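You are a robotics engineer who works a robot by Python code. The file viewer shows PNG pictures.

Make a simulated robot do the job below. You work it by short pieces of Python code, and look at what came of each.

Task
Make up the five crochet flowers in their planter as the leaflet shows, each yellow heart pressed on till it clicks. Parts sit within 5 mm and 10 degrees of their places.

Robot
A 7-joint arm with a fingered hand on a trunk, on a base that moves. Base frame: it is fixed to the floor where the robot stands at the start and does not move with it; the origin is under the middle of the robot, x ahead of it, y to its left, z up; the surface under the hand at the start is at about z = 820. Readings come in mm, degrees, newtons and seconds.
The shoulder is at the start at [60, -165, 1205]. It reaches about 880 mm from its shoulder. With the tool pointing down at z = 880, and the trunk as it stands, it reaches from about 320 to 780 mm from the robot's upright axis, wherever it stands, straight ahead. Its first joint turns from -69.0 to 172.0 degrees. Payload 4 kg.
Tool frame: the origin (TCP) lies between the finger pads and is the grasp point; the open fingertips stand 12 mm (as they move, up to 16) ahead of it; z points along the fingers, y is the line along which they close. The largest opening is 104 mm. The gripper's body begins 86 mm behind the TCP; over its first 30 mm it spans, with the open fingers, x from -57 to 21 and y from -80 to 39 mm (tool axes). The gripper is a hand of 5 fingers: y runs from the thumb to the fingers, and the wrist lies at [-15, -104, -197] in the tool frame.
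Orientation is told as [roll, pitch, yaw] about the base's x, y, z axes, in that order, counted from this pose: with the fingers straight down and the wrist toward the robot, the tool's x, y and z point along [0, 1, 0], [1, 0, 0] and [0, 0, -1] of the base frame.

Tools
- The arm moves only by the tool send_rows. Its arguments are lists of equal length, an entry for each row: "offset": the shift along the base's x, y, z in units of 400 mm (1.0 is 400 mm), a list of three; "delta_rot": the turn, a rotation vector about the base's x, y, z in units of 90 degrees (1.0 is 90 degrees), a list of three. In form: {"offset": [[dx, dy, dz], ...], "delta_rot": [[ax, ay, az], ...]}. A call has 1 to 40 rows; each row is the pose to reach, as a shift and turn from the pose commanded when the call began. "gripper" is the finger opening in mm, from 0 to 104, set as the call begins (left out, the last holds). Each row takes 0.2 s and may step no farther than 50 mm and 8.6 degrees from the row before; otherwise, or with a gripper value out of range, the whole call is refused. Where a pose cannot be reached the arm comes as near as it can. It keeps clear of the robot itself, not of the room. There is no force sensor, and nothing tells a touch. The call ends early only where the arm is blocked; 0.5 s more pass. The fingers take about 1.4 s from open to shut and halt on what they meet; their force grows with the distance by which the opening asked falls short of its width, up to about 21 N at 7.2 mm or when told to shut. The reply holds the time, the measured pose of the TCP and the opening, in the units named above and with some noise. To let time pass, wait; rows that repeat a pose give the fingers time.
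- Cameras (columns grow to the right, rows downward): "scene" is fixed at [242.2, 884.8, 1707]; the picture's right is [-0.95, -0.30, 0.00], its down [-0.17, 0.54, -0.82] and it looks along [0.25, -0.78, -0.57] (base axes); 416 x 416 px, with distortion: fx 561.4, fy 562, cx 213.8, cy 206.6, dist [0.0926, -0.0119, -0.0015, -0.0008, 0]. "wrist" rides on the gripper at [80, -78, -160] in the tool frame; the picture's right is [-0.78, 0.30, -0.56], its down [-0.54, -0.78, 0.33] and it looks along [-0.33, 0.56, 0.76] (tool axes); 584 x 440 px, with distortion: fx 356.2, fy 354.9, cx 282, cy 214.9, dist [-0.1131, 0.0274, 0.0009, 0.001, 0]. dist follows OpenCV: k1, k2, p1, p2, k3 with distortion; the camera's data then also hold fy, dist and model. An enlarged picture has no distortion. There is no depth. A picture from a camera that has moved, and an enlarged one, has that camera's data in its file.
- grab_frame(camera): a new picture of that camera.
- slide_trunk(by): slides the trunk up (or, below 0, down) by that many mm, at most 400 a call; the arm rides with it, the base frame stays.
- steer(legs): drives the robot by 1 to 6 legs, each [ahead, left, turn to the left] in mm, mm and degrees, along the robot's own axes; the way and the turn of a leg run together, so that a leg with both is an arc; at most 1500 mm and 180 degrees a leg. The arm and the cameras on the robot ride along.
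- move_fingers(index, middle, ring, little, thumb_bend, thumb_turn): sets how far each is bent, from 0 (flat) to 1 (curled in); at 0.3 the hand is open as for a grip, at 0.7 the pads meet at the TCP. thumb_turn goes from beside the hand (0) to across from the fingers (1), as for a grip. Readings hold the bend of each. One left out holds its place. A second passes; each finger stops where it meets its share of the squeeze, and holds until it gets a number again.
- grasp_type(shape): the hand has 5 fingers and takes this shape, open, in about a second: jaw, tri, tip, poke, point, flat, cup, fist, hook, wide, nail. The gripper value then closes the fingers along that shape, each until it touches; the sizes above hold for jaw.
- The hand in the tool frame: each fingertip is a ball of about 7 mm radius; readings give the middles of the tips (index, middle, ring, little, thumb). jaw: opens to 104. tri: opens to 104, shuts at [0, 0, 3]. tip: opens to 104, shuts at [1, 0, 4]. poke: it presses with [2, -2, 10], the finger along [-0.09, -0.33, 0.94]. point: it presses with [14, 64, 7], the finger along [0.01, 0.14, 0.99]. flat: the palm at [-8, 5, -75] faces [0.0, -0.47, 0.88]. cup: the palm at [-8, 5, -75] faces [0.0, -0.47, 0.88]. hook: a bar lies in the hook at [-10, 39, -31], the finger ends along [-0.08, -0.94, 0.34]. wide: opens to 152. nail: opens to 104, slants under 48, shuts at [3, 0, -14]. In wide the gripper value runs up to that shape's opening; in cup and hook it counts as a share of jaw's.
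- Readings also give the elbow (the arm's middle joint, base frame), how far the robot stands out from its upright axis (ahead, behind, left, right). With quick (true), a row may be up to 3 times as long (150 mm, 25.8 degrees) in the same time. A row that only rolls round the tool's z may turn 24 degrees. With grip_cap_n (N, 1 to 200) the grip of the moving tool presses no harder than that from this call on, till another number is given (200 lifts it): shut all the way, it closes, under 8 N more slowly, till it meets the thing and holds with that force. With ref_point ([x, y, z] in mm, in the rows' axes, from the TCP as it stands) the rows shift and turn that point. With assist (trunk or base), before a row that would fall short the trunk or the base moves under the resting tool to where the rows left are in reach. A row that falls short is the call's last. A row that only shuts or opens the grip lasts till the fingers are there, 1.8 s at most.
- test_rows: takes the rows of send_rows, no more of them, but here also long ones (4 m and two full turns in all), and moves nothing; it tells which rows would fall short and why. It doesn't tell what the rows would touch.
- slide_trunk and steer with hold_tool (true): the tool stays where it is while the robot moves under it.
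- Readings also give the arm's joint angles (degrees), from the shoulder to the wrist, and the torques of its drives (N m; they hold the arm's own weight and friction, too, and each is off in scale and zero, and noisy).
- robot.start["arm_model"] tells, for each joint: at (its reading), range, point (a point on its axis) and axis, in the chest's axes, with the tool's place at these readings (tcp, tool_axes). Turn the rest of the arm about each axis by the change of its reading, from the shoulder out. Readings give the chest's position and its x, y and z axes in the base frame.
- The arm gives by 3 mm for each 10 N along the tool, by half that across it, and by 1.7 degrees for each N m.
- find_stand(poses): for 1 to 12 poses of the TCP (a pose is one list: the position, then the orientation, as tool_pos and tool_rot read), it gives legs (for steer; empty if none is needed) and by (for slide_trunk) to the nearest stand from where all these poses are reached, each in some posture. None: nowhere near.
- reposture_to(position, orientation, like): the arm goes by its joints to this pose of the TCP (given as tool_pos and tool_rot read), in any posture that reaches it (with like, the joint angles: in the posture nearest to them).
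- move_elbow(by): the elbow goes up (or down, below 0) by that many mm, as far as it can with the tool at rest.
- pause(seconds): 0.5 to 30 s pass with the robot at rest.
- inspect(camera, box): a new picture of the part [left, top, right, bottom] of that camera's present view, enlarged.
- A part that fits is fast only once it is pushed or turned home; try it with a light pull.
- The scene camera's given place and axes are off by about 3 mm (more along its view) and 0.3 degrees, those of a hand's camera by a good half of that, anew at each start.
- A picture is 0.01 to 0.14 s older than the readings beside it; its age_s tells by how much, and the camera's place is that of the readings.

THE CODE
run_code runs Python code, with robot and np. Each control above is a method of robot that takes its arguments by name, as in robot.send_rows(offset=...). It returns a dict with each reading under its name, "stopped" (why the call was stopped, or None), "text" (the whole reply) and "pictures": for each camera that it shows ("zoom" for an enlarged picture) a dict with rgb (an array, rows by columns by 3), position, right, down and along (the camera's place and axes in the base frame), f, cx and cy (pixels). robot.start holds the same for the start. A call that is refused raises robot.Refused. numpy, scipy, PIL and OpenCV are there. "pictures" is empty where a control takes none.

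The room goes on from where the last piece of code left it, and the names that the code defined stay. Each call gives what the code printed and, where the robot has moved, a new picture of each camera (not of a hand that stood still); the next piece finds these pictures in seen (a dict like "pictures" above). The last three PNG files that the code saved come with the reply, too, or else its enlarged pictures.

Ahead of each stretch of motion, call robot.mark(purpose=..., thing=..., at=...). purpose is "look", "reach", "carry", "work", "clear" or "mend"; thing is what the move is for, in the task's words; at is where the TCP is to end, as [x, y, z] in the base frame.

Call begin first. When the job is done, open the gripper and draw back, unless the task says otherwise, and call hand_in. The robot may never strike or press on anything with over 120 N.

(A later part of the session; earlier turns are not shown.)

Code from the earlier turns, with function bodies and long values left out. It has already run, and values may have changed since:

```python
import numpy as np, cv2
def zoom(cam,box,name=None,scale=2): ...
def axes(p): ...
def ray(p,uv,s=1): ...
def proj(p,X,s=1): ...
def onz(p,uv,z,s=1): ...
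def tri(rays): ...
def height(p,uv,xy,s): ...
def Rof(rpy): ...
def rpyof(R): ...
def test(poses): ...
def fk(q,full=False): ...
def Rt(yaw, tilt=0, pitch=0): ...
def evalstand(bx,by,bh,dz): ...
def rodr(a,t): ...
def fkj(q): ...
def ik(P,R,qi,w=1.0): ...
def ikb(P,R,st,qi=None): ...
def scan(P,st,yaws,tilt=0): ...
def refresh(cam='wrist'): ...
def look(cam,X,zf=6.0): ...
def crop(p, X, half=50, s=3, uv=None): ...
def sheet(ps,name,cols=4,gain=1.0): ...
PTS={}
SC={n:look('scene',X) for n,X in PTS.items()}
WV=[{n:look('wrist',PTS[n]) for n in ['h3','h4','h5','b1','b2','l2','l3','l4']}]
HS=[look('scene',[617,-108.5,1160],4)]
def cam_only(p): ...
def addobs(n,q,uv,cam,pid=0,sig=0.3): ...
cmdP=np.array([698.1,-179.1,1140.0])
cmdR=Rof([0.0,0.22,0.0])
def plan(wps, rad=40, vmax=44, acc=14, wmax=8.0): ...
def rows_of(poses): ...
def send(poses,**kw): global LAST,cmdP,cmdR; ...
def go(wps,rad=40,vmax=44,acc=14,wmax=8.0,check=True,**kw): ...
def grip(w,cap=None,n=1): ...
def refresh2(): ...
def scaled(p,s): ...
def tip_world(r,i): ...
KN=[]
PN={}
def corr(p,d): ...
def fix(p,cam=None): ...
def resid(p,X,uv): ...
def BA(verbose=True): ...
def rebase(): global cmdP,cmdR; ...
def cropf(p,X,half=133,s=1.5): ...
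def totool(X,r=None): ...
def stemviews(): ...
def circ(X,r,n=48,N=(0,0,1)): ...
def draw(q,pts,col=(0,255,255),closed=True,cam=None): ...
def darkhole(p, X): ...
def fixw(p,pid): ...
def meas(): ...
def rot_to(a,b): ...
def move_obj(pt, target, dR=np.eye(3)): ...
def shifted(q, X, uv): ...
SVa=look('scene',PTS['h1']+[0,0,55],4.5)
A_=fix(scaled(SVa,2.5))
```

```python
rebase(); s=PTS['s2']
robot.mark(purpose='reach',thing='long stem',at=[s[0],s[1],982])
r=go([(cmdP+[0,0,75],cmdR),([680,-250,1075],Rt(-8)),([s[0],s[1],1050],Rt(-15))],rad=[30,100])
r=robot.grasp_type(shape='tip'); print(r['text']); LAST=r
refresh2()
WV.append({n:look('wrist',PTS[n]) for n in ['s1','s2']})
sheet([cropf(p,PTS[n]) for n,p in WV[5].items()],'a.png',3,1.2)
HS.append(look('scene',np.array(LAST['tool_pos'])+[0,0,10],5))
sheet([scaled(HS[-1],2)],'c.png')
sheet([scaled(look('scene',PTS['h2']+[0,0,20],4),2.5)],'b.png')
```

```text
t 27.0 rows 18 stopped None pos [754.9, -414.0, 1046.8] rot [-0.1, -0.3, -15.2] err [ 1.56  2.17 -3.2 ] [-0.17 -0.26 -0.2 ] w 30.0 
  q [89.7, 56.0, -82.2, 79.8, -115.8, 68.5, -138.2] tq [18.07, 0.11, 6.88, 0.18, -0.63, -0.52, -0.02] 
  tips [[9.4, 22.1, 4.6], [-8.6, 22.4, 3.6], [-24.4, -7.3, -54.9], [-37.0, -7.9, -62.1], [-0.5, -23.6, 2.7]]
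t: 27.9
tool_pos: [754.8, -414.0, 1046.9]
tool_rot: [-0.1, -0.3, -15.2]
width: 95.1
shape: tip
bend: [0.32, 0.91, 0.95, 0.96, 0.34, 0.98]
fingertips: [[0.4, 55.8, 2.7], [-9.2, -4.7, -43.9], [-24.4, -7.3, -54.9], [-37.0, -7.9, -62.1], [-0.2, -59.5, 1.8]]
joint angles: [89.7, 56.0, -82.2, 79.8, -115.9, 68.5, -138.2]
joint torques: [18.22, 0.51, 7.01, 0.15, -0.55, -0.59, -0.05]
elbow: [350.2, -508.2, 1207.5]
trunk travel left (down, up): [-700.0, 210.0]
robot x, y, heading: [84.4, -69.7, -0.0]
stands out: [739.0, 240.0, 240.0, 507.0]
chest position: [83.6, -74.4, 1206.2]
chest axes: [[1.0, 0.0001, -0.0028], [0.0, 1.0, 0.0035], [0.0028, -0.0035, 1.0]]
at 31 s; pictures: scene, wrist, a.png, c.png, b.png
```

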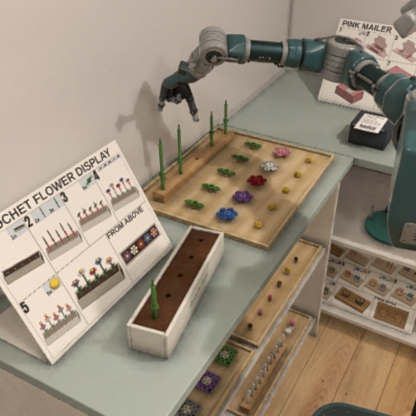

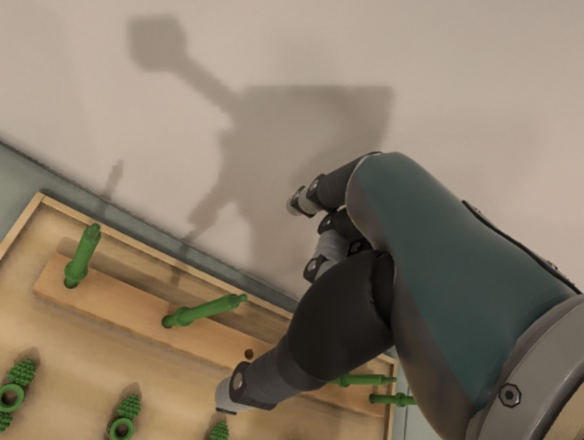

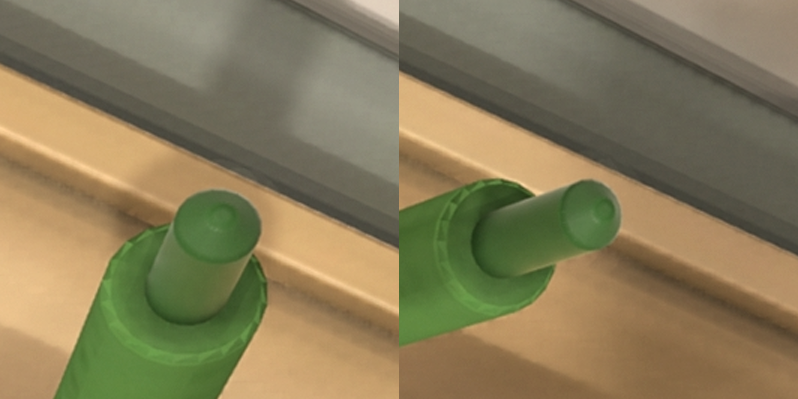

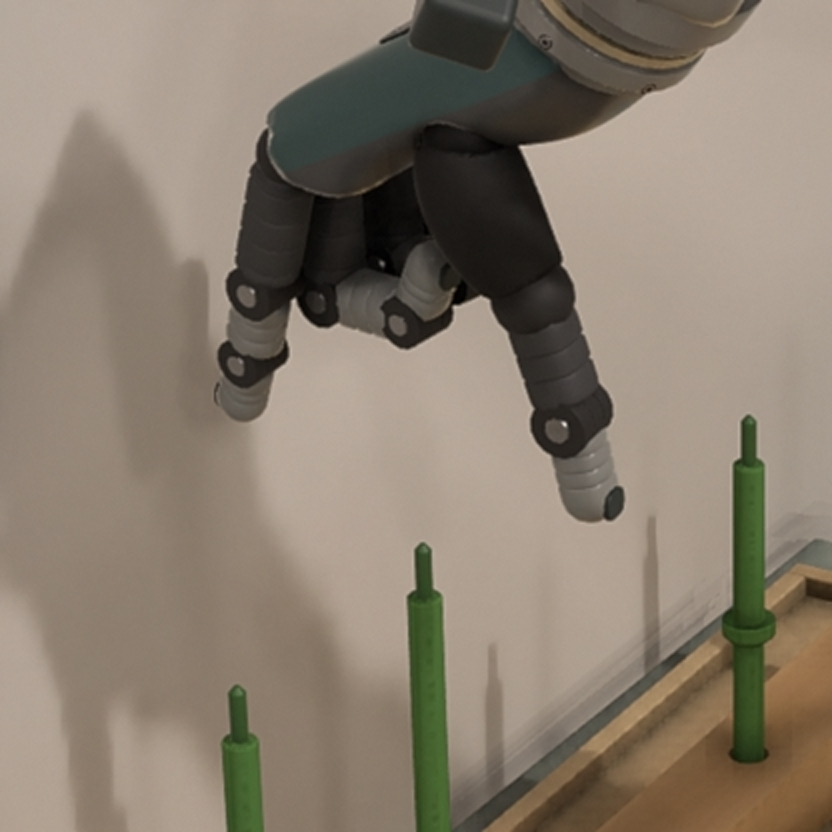

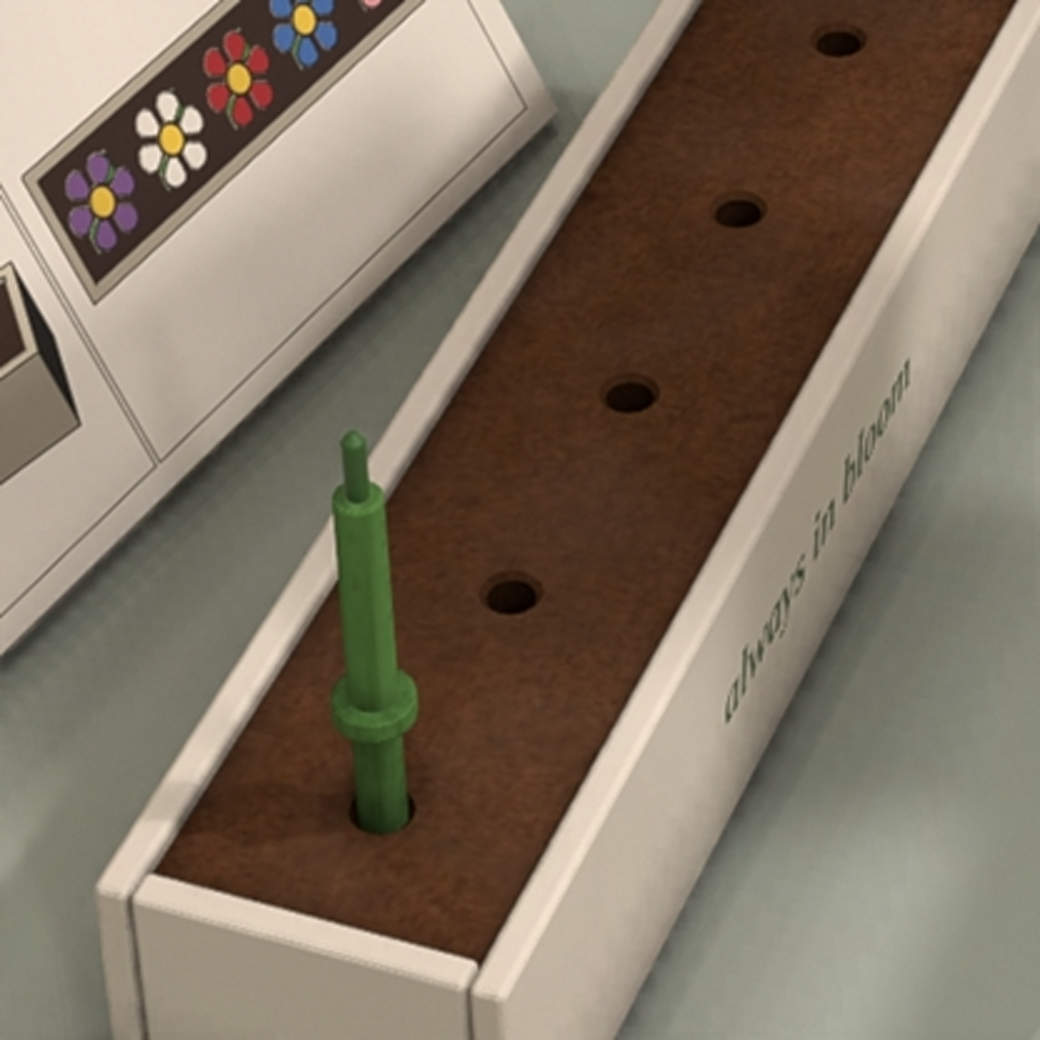

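```python
for n,uv in {'s1':(222,214),'s2':(205,209)}.items(): addobs(n,cropf(WV[5][n],PTS[n]),uv,'wrist',5,0.2)
for i,uv in [(0,(242,397)),(4,(586,494))]: KN.append((tip_world(LAST,i),cam_only(scaled(HS[-1],2)),np.array(uv,float),1.2))
BA(False); print(PN[5]); print(PTS['s2'],PTS['s1'])
rebase(); s=PTS['s2']
r=go([([s[0],s[1],s[2]-22],Rt(-15))],gripper=26,vmax=20,acc=8)
refresh2()
WV.append({n:look('wrist',PTS[n]) for n in ['s1','s2']})
sheet([cropf(p,PTS[n]) for n,p in WV[6].items()],'a.png',3,1.2)
HS.append(look('scene',np.array(LAST['tool_pos'])+[0,0,10],6))
sheet([scaled(HS[-1],2)],'c.png'); print(totool(PTS['s2']))
```

```text
known [-0.29 -0.02]
  known [-0.77 -1.95]
  known [-1.14  0.44]
  known [ 0.74 -0.87]
  known [-0.65  0.52]
  known [0.32 0.01]
  known [ 0.08 -1.28]
  known [1.13 1.57]
  known [1.35 1.82]
cost 39.5318893204213 n 58
scene [ 0.31  0.23  0.6   0.    0.03 -0.05] wrist [ 1.18 -0.23  0.1   0.21  0.14  0.21] [0.86 0.56 1.47 0.1  0.09 0.09]
[-0.15 -0.25 -0.03  0.05 -0.03  0.02]
[ 753.27 -416.57 1015.65] [ 770.65 -323.85 1015.56]
t 35.2 rows 5 stopped None pos [756.1, -418.7, 994.9] rot [-0.1, -0.1, -14.5] err [ 2.83 -2.13  1.25] [-0.12 -0.07  0.5 ] w 26.6 
  q [84.5, 56.5, -83.5, 79.5, -118.0, 62.5, -136.9] tq [18.25, 1.7, 6.91, 0.68, -0.62, -0.55, -0.03] 
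  tips [[-0.1, 20.7, 4.6], [-8.5, -4.2, -47.1], [-25.3, -7.8, -54.9], [-37.0, -7.9, -62.1], [-0.4, -21.9, 3.0]]
[  1.31  -3.24 -20.76]
at 35 s; pictures: scene, wrist, a.png, c.png
```

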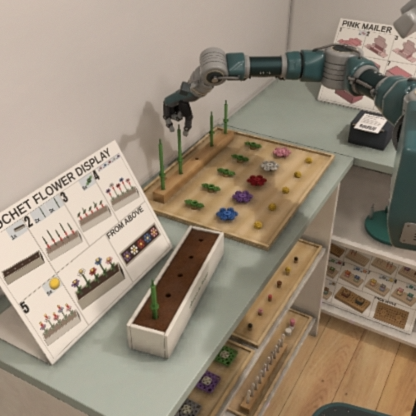

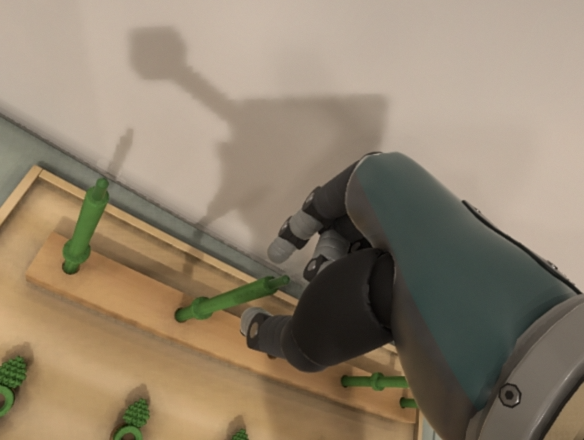

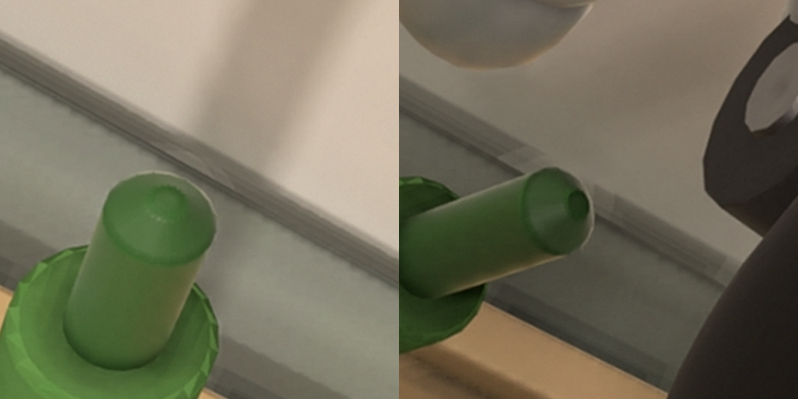

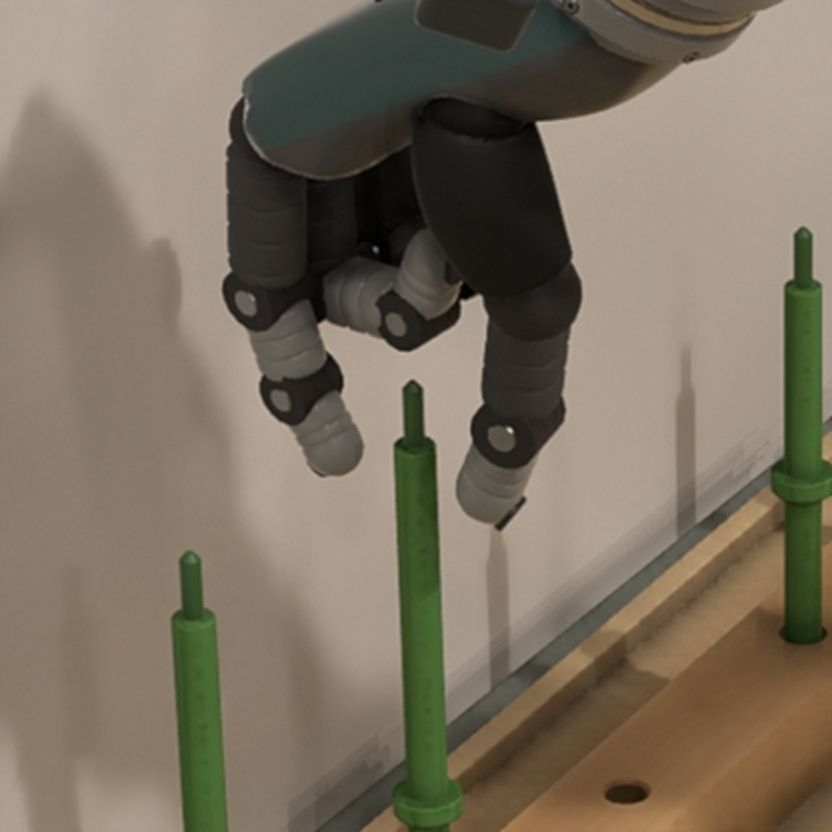

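```python
for n,uv in {'s1':(168,202),'s2':(180,204)}.items(): addobs(n,cropf(WV[6][n],PTS[n]),uv,'wrist',6,0.2)
X=onz(fix(cropf(WV[6]['s2'],PTS['s2'])),(180,204),PTS['s2'][2]); print(X,totool(X))
P,R=meas(); tgt=np.array([X[0],X[1],X[2]-23])-R@np.array([-0.2,-0.6,0])
r=send([(cmdP+tgt-P,cmdR)])
refresh2(); p=look('wrist',PTS['s2']); q=cropf(p,PTS['s2']); print(totool(PTS['s2'])); sheet([q],'a.png')
```

```text
[ 752.72 -415.27 1015.65] [  2.44  -4.09 -20.76]
t 35.7 rows 1 stopped None pos [752.7, -414.0, 993.2] rot [-0.2, -0.2, -14.5] err [ 2.18 -0.9   1.8 ] [-0.24 -0.14  0.5 ] w 24.4 
  q [84.2, 56.9, -83.6, 80.8, -118.6, 62.6, -135.9] tq [17.67, 1.7, 6.93, 0.59, -0.57, -0.57, -0.02] 
  tips [[-0.5, 20.2, 4.2], [-8.5, -4.2, -47.1], [-24.7, -7.2, -55.3], [-37.0, -7.9, -62.1], [-0.2, -21.1, 2.7]]
[ -2.43   1.27 -22.44]
at 36 s; pictures: scene, wrist, a.png
```

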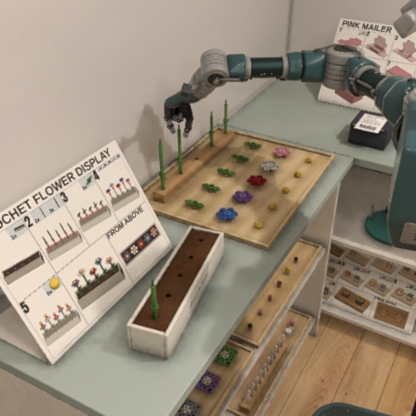

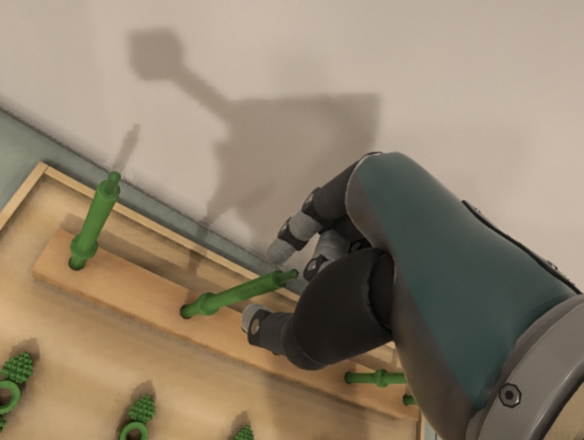

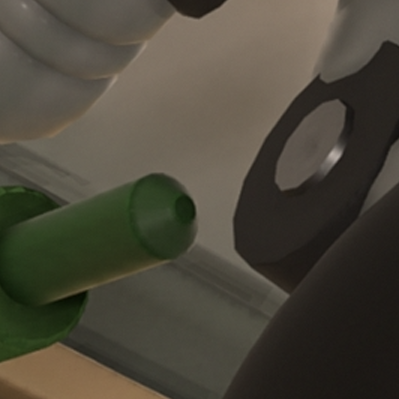

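```python
X=onz(fix(q),(184,207),PTS['s2'][2]); print(X,totool(X)); addobs('s2',q,(184,207),'wrist',7,0.2)
r=grip(0,cap=8)
refresh2()
HS.append(look('scene',np.array(LAST['tool_pos'])+[0,0,-10],6))
sheet([scaled(HS[-1],2)],'c.png')
zoom('wrist',[170,210,330,330],'a.png',2)
```

```text
[ 752.57 -415.52 1015.65] [ -1.58   0.33 -22.44]
t 37.2 rows 1 stopped None pos [752.9, -413.9, 993.3] rot [-0.1, -0.2, -14.5] err [ 2.38 -0.8   1.9 ] [-0.15 -0.17  0.5 ] w 3.2 
  q [84.2, 56.9, -83.6, 80.7, -118.6, 62.6, -135.9] tq [17.81, 1.97, 7.16, 0.84, -0.53, -0.52, -0.04] 
  tips [[1.3, 8.7, 4.9], [-7.8, -3.9, -51.8], [-24.5, -6.7, -59.4], [-35.8, -6.7, -66.5], [0.0, -11.4, 2.1]]
at 37 s; pictures: scene, wrist, c.png, a.png
```

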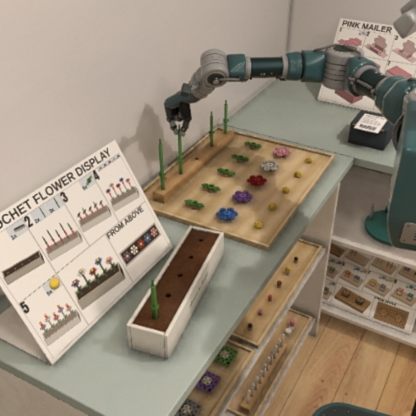

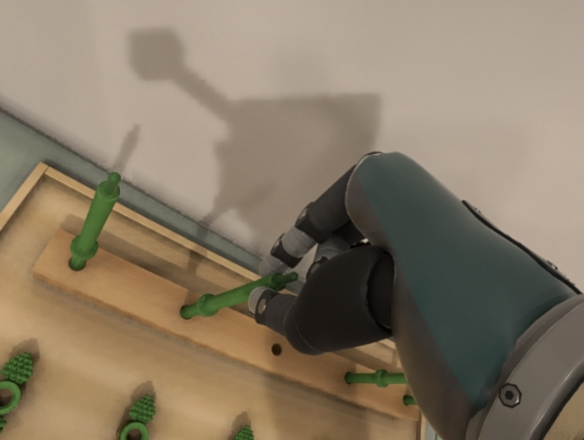

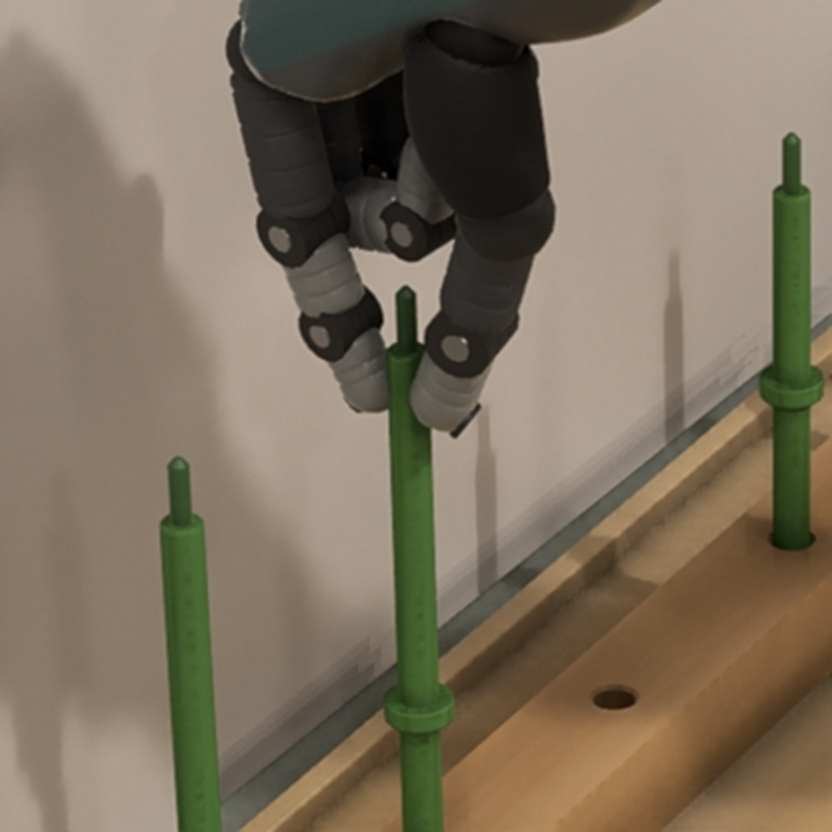

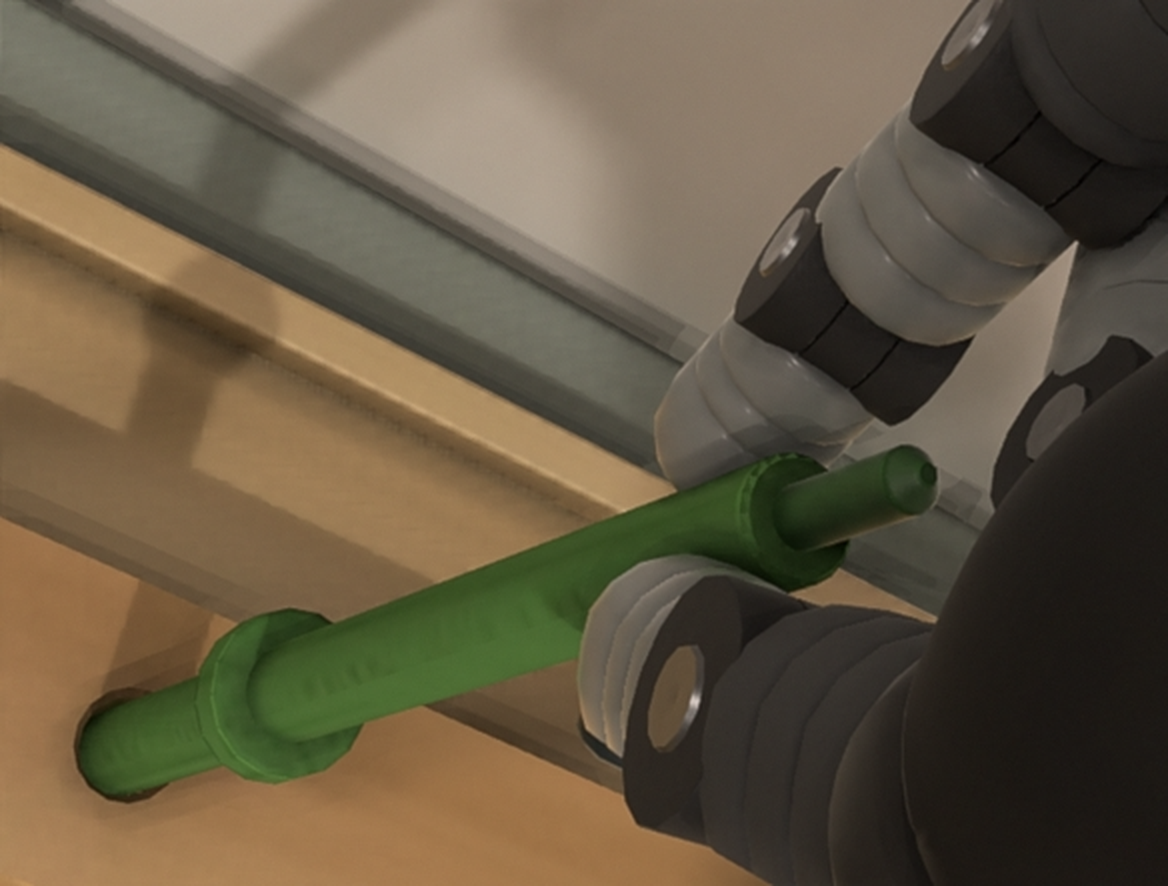

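```python
a=zoom('wrist',[230,245,327,318]); r=robot.pause(seconds=4); print(r['fingertips'],r['width'],r['tool_pos'],r['tool_rot']); LAST=r
b=zoom('wrist',[230,245,327,318]); sheet([a,b],'a.png')
```

```text
[[1.3, 8.7, 4.9], [-8.3, -2.4, -58.4], [-24.9, -5.2, -64.4], [-37.1, -4.9, -71.0], [0.0, -11.4, 2.1]] 3.0 [753.0, -414.1, 993.3] [-0.1, -0.2, -14.5]
at 41 s; pictures: scene, wrist, a.png
```

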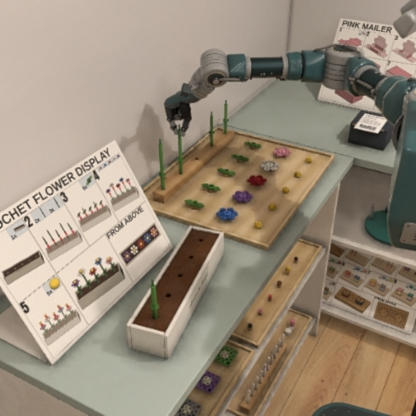

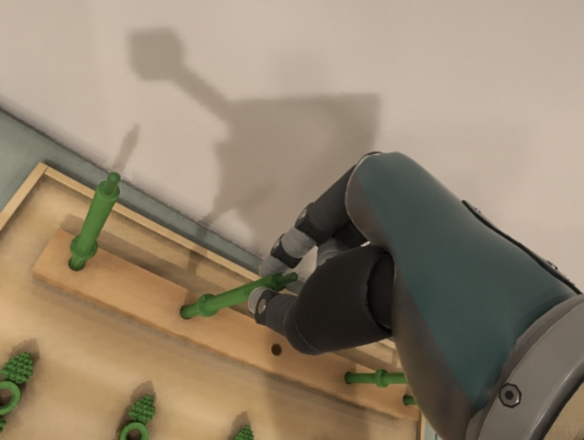

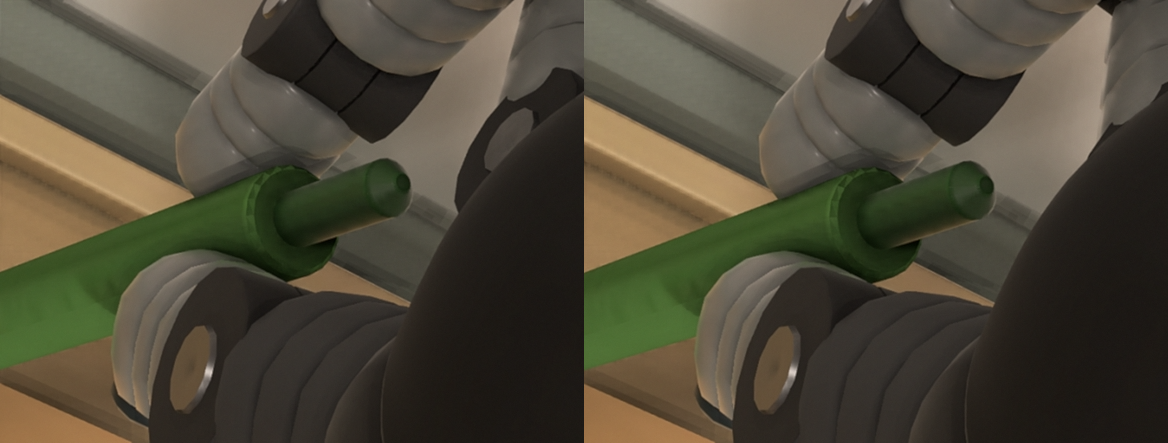

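```python
def match(old,new,X,half=16,srch=14):
    # shift of the patch round X between two zooms of the fixed camera; returns uv in new
    uo=proj(fix(old),X); un=proj(fix(new),X)
    a=crop(old,None,half,3,uv=uo); b=crop(new,None,half+srch,3,uv=un)
    res=cv2.matchTemplate(b['rgb'],a['rgb'],cv2.TM_CCOEFF_NORMED); _,sc,_,loc=cv2.minMaxLoc(res)
    return b,proj(fix(a),X)+np.array(loc),sc
H={n:PTS[n].copy() for n in ['h1','h2','h3','h4','h5']}
def holes_now(free):
    for n in free:
        b,uv,sc=match(SC[n],look('scene',PTS[n]),PTS[n],half=24); H[n]=onz(fix(b),uv,PTS[n][2]); print(n,H[n],H[n]-PTS[n],round(sc,2))
holes_now(['h2','h3','h4','h5'])
h=H['h2']; robot.mark(purpose='carry',thing='long stem',at=[h[0],h[1],1001])
P0=cmdP.copy(); OFF=np.array([0.8,0.6,0.2])
r=go([(P0+[0,0,35],cmdR,18),(P0+[0,0,85],cmdR),([670,-330,1078],Rt(-5)),([h[0],h[1]-30,1072],Rt(24)),(np.array([h[0],h[1],1052])-OFF,Rt(25))],rad=[10,35,120,30],acc=11)
refresh2()
def stemviews(L=120):
    T=np.array(LAST['tool_pos'])
    a=look('scene',T+[0,0,-L/2+12],4.5 if L<130 else 3.7); b=look('wrist',T+[0,0,-45],3.5)
    sheet([scaled(a,2.5)],'a.png'); sheet([scaled(b,2)],'b.png')
    return fix(scaled(a,2.5)),fix(scaled(b,2))
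A_,B_=stemviews(160)
```

```text
h2 [592.05  90.98 884.91] [1.15 0.47 0.  ] 0.99
h3 [590.22  25.   884.92] [0.83 0.57 0.  ] 0.99
h4 [588.42 -40.82 884.91] [0.57 0.63 0.  ] 0.98
h5 [ 586.55 -106.99  884.9 ] [0.19 0.51 0.  ] 0.97
t 45.4 rows 18 stopped None pos [591.8, 89.5, 1055.9] rot [0.0, -0.1, 25.2] err [ 0.55 -0.88  4.1 ] [ 0.04 -0.09  0.2 ] w 3.3 
  q [93.8, 11.8, -85.5, 100.8, -119.1, 78.6, -113.7] tq [18.18, 0.38, 7.01, -0.23, -0.8, -0.38, -0.01] 
  tips [[1.0, 8.1, 4.1], [-8.3, -2.4, -58.4], [-25.5, -3.5, -65.2], [-37.1, -4.9, -71.0], [0.0, -11.4, 2.1]]
at 45 s; pictures: scene, wrist, a.png, b.png
```

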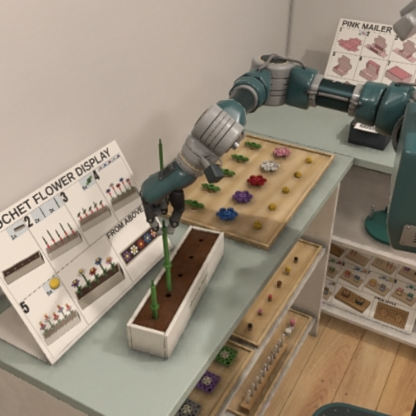

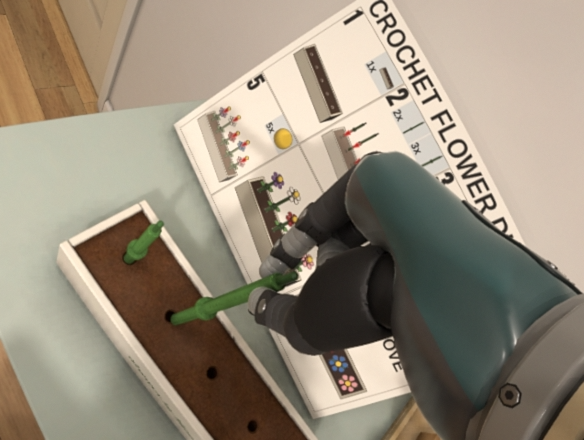

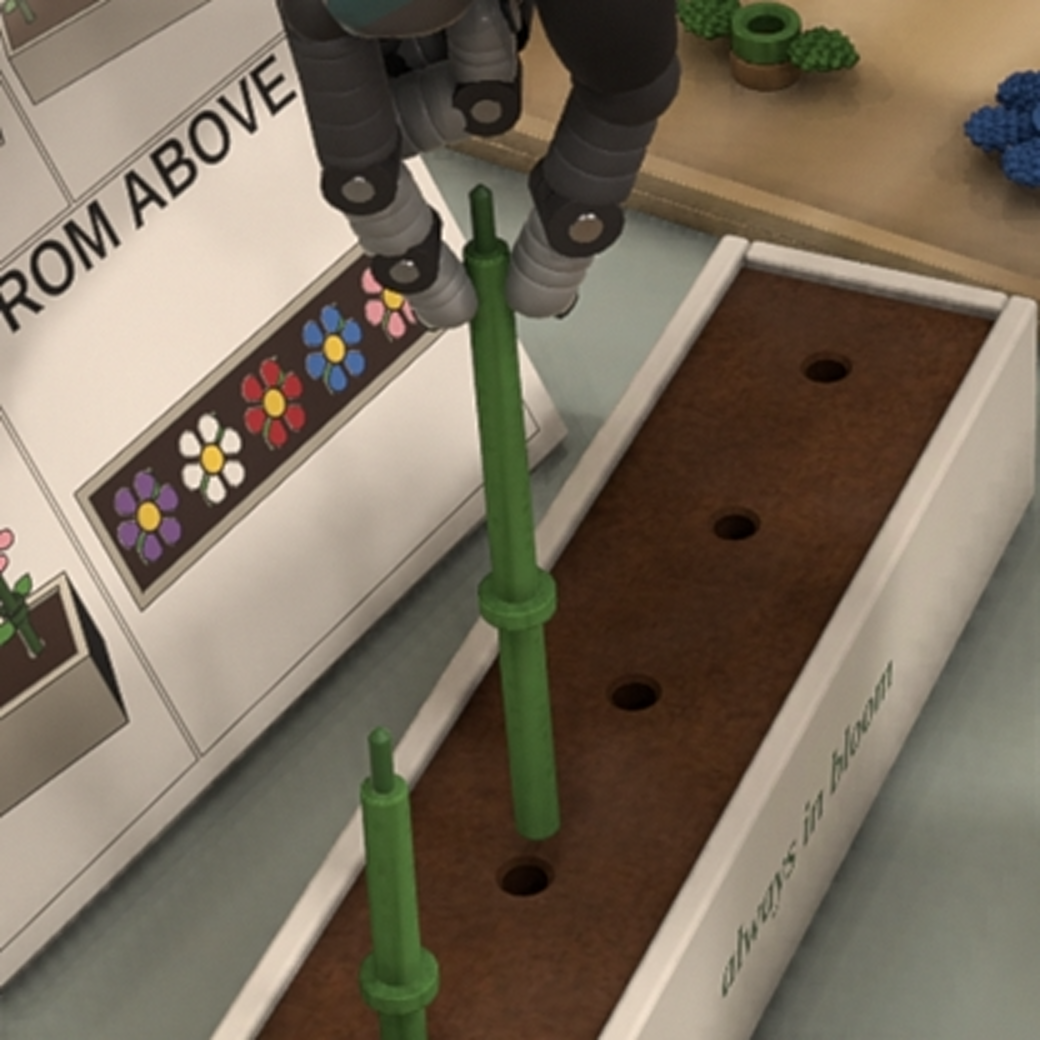

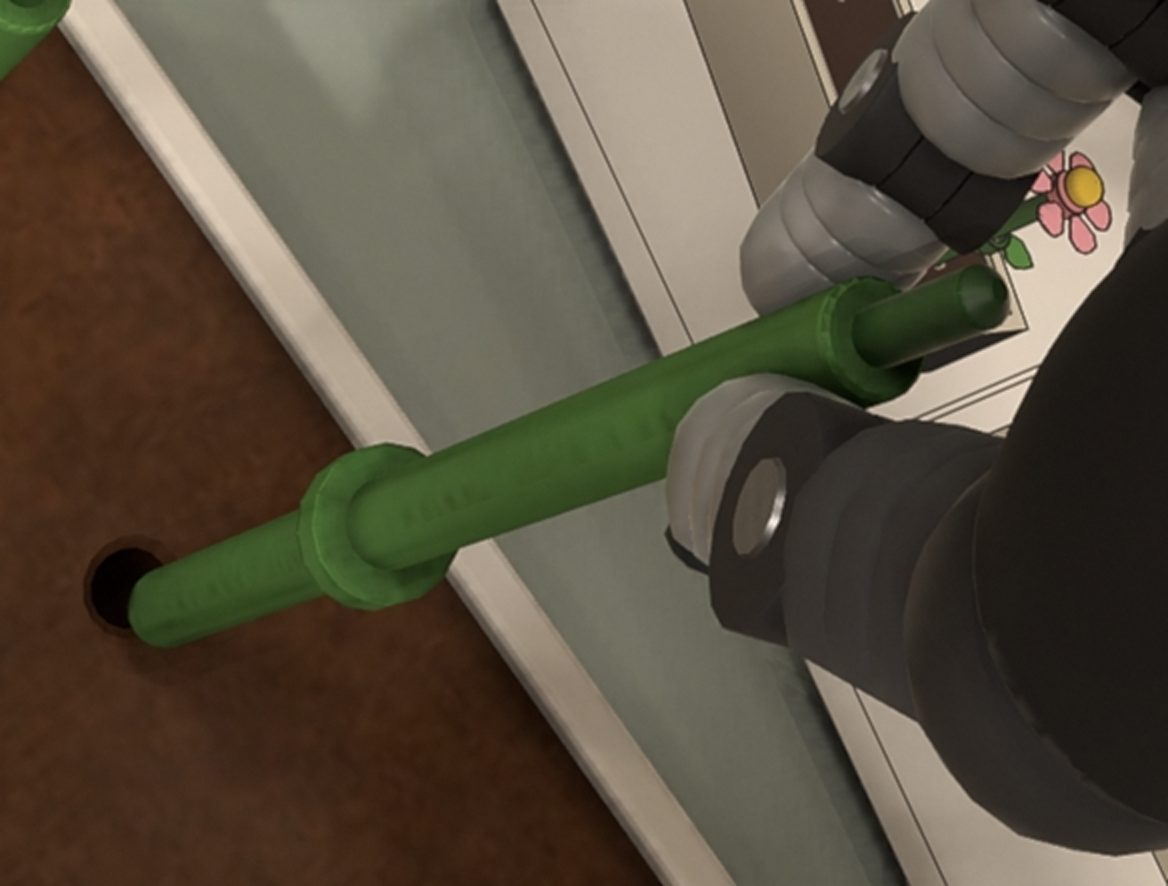

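```python
def stem_meas(h,hs,hw,ts,tw,bs,bw):
    A2=shifted(A_,h,hs); B2=shifted(B_,h,hw); print('hole px off',np.array(hs)-proj(A_,h),np.array(hw)-proj(B_,h))
    tip,e1=tri([ray(A2,ts),ray(B2,tw)]); bot,e2=tri([ray(A2,bs),ray(B2,bw)])
    d=(tip-bot)/np.linalg.norm(tip-bot); print('tip',tip,e1,'bot',bot,e2,'L',np.linalg.norm(tip-bot),'d',d*57.3,'bot-h',bot-h,'tool',totool(tip),totool(bot))
    return tip,bot,d
tip,bot,d=stem_meas(H['h2'],(525.5,875.5),(132,585),(480,187),(1001,295),(537,824),(164,610))
```

```text
hole px off [ 0.27 -1.  ] [-6.5 -2.8]
tip [ 593.95   88.37 1076.01] [0.08, 0.08] bot [589.64  87.4  898.06] [0.39, 0.39] L 178.003974417214 d [ 1.39  0.31 57.28] bot-h [-2.41 -3.58 13.15] tool [ -1.94   1.49 -20.11] [ -0.98  -3.13 157.83]
at 45 s; pictures: none, as the robot has not moved
```

```python
def enter(h,bot,d,depth=7):
    P,R=move_obj(bot,h+[0,0,4],rot_to(d,[0,0,1]))
    r=go([(P,R),(P+[0,0,-4-depth],R,5)],rad=2,acc=8)
    refresh2(); a=look('scene',h+[0,0,15],6); b=look('wrist',h,6); sheet([scaled(a,1.2),scaled(b,1.1)],'a.png'); 
enter(H['h2'],bot,d)
```

```text
t 46.8 rows 4 stopped None pos [590.6, 93.4, 1034.0] rot [-0.1, -1.0, 25.1] err [0.76 0.31 2.33] [0.02 0.44 0.1 ] w 3.3 
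  q [92.0, 11.8, -87.4, 102.1, -122.7, 77.2, -111.5] tq [18.3, 0.96, 7.26, 0.15, -0.78, -0.31, -0.04] 
  tips [[1.0, 8.1, 4.1], [-8.3, -2.4, -58.4], [-25.5, -3.5, -65.2], [-37.1, -4.9, -71.0], [0.0, -11.4, 2.1]]
at 47 s; pictures: scene, wrist, a.png
```

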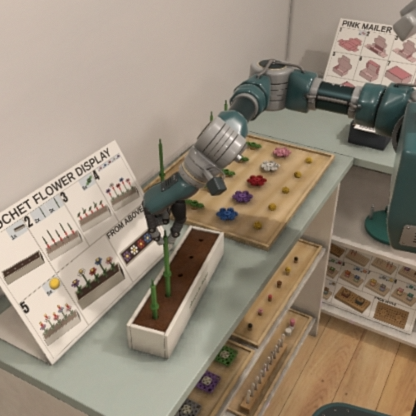

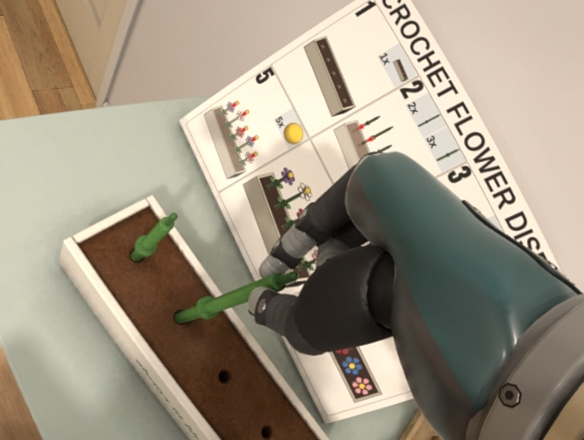

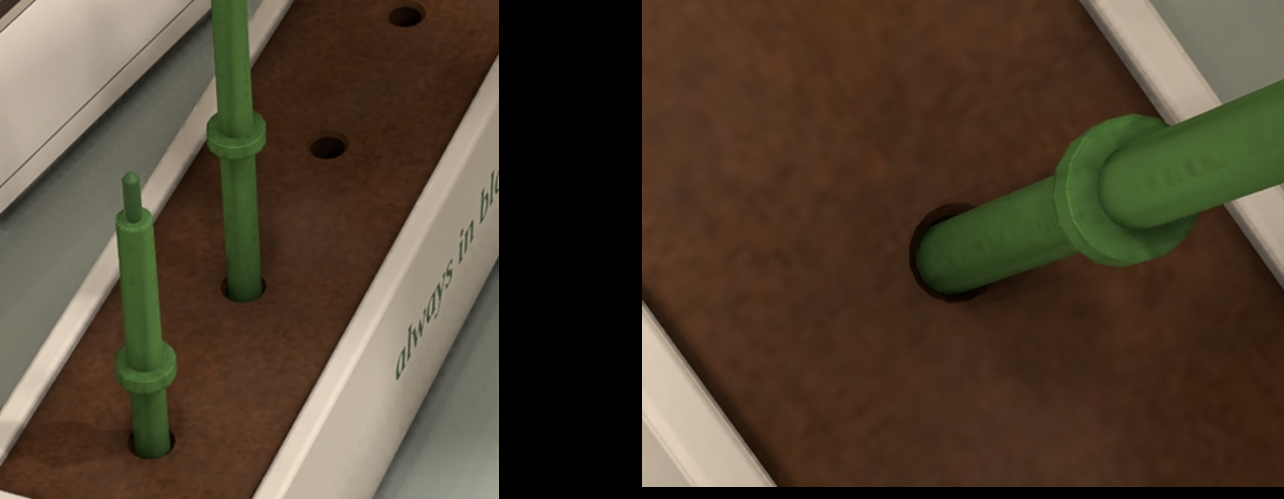

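```python
OFF=np.array([1.5,-0.7,2.5]); HIST=[]
_send=send
def send(poses,**kw):
    prev=(cmdP.copy(),cmdR.copy()); r=_send(poses,**kw); HIST.append(([prev]+list(poses),r)); return r
def C(P): return np.array(P,float)-OFF
def seat(dz):
    r=go([(cmdP+[0,0,-dz],cmdR,11)],acc=8)
    robot.mark(purpose='clear',thing='stem',at=(cmdP+[0,0,45]).tolist())
    grip(24)
def to_stem(n,yaw,thing,zc):
    s=PTS[n]; R=Rt(yaw); T=s+[0,0,-23]-R@np.array([0.6,-0.8,0])
    robot.mark(purpose='reach',thing=thing,at=T.tolist())
    top=max(cmdP[2]+45,zc)
    r=go([([cmdP[0],cmdP[1],top],cmdR),([640,min(cmdP[1]-150,-200),top],Rt(yaw*0.4)),(C(T+[0,0,60]),R),(C(T),R,16)],rad=[20,120,25])
    refresh2(); p=look('wrist',s); q=cropf(p,s); print('tip in tool',totool(s)); sheet([q],'b.png'); return q
seat(33)
q=to_stem('s4',-40,'short stem',1045)
sheet([scaled(look('scene',H['h2']+[0,0,50],4),2)],'a.png')
```

```text
t 48.0 rows 4 stopped None pos [589.2, 94.6, 1003.1] rot [0.0, -1.1, 25.2] err [-0.64  1.51  4.43] [0.15 0.39 0.2 ] w 3.5 
  q [89.2, 11.8, -90.0, 102.3, -126.4, 75.2, -109.9] tq [16.41, 0.9, 5.49, 0.08, -0.39, -0.18, -0.12] 
  tips [[1.0, 8.1, 4.1], [-8.3, -2.4, -58.4], [-25.5, -3.5, -65.2], [-37.1, -4.9, -71.0], [0.0, -11.4, 2.1]]
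t 49.7 rows 1 stopped None pos [588.6, 93.0, 1001.0] rot [-0.4, -1.0, 25.3] err [-1.24 -0.09  2.33] [-0.25  0.31  0.29] w 21.9 
  q [89.2, 11.7, -90.2, 102.4, -126.6, 75.4, -109.8] tq [18.98, 0.31, 7.06, -0.14, -0.75, -0.26, -0.08] 
  tips [[0.4, 19.9, 3.8], [-9.3, -4.8, -48.6], [-25.5, -8.3, -55.8], [-35.7, -9.1, -63.4], [0.1, -20.1, 2.7]]
t 54.5 rows 22 stopped None pos [717.0, -603.6, 951.3] rot [0.0, 0.4, -39.3] err [-0.22  0.04  0.92] [0.26 0.31 0.7 ] w 21.9 
  q [81.3, 64.1, -86.2, 65.4, -119.2, 58.3, -130.2] tq [16.25, 2.58, 6.19, 0.35, -0.64, -0.5, -0.01] 
  tips [[0.4, 19.9, 3.8], [-8.9, -4.4, -47.2], [-25.0, -6.5, -55.4], [-36.2, -8.0, -62.2], [0.1, -20.1, 2.7]]
tip in tool [  1.13   0.83 -24.58]
at 55 s; pictures: scene, wrist, b.png, a.png
```

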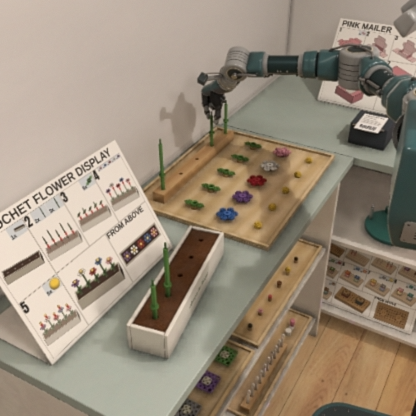

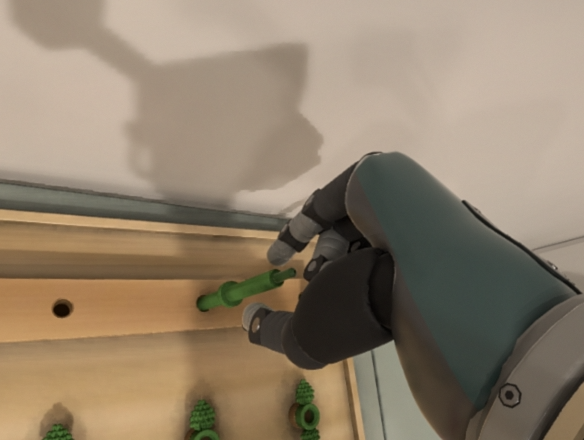

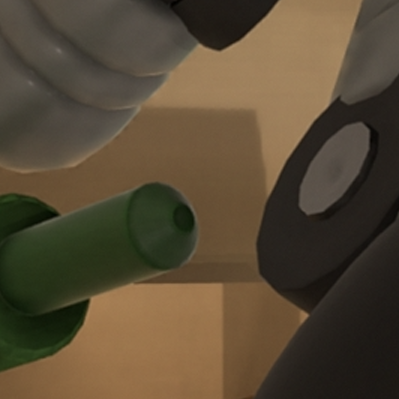

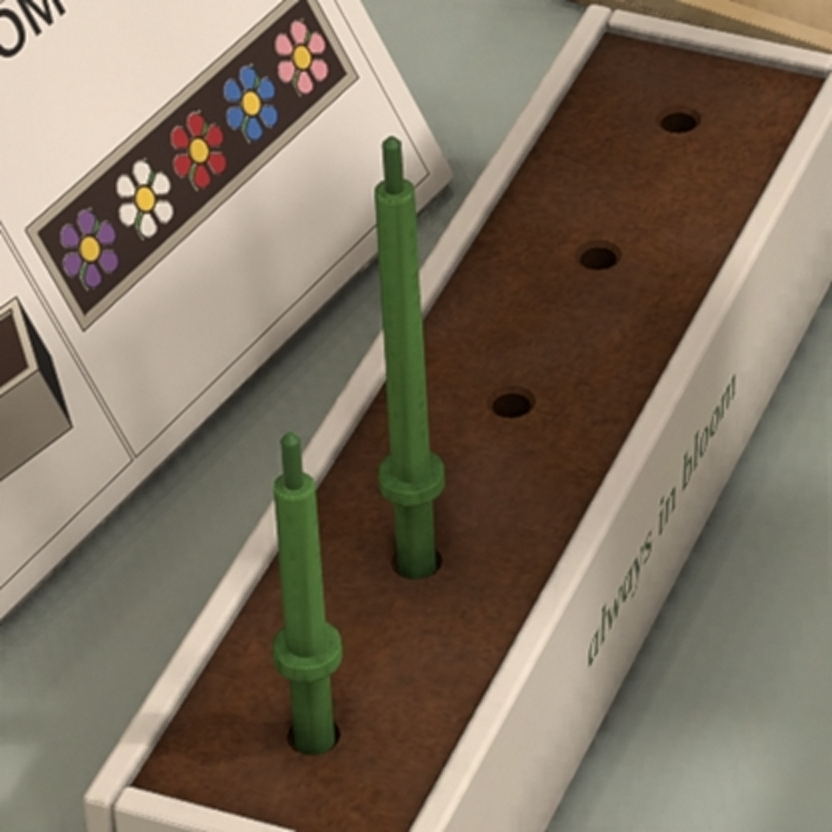

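```python
def chk(q,n,uv):
    X=onz(fix(q),uv,PTS[n][2]); t=totool(X); print('seen tip in tool',t); return X,t
def carry_stem(hn,L,thing):
    grip(0,cap=8)
    holes_now([hn]); h=H[hn]; below=L-23.5
    robot.mark(purpose='carry',thing=thing,at=[h[0],h[1],h[2]-40+below])
    P0=cmdP.copy(); top=h[2]+below+30; y0=rpyof(cmdR)[2]
    r=go([(P0+[0,0,35],cmdR,18),([P0[0],P0[1],top],cmdR),([650,max(P0[1]+60,-330),top],Rt(y0*0.5+5)),([h[0],h[1]-25,top-6],Rt(24)),(C([h[0],h[1],h[2]+below+9]),Rt(25))],rad=[10,35,120,25],acc=11)
    refresh2(); return stemviews(below)
X,t=chk(q,'s4',(183,217)); addobs('s4',q,(183,217),'wrist',8,0.2)
assert abs(t[0]-0.6)<1.8
A_,B_=carry_stem('h3',138.3,'short stem')
```

```text
seen tip in tool [  1.81  -0.68 -24.57]
t 56.0 rows 1 stopped None pos [717.1, -603.4, 951.4] rot [0.0, 0.4, -39.3] err [-0.12  0.24  1.02] [0.26 0.31 0.7 ] w 3.2 
  q [81.3, 64.1, -86.3, 65.4, -119.3, 58.3, -130.2] tq [16.18, 3.25, 6.27, 0.16, -0.58, -0.49, -0.03] 
  tips [[0.9, 8.1, 5.6], [-9.4, -2.2, -53.6], [-25.0, -7.6, -61.2], [-36.3, -7.1, -67.8], [0.0, -12.0, 3.1]]
h3 [590.22  25.   884.92] [0.83 0.57 0.  ] 0.99
t 60.7 rows 21 stopped None pos [588.4, 25.9, 1009.5] rot [0.3, 0.2, 25.2] err [-0.32  0.2   3.28] [0.19 0.31 0.2 ] w 4.3 
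  q [88.7, 23.1, -88.6, 110.2, -124.2, 74.5, -113.7] tq [18.26, 0.5, 7.2, 0.32, -0.81, -0.37, 0.0] 
  tips [[1.0, 8.0, 3.6], [-10.1, -1.9, -57.8], [-24.8, -4.2, -66.8], [-36.6, -5.8, -71.3], [0.0, -12.0, 3.1]]
at 61 s; pictures: scene, wrist, a.png, b.png
```

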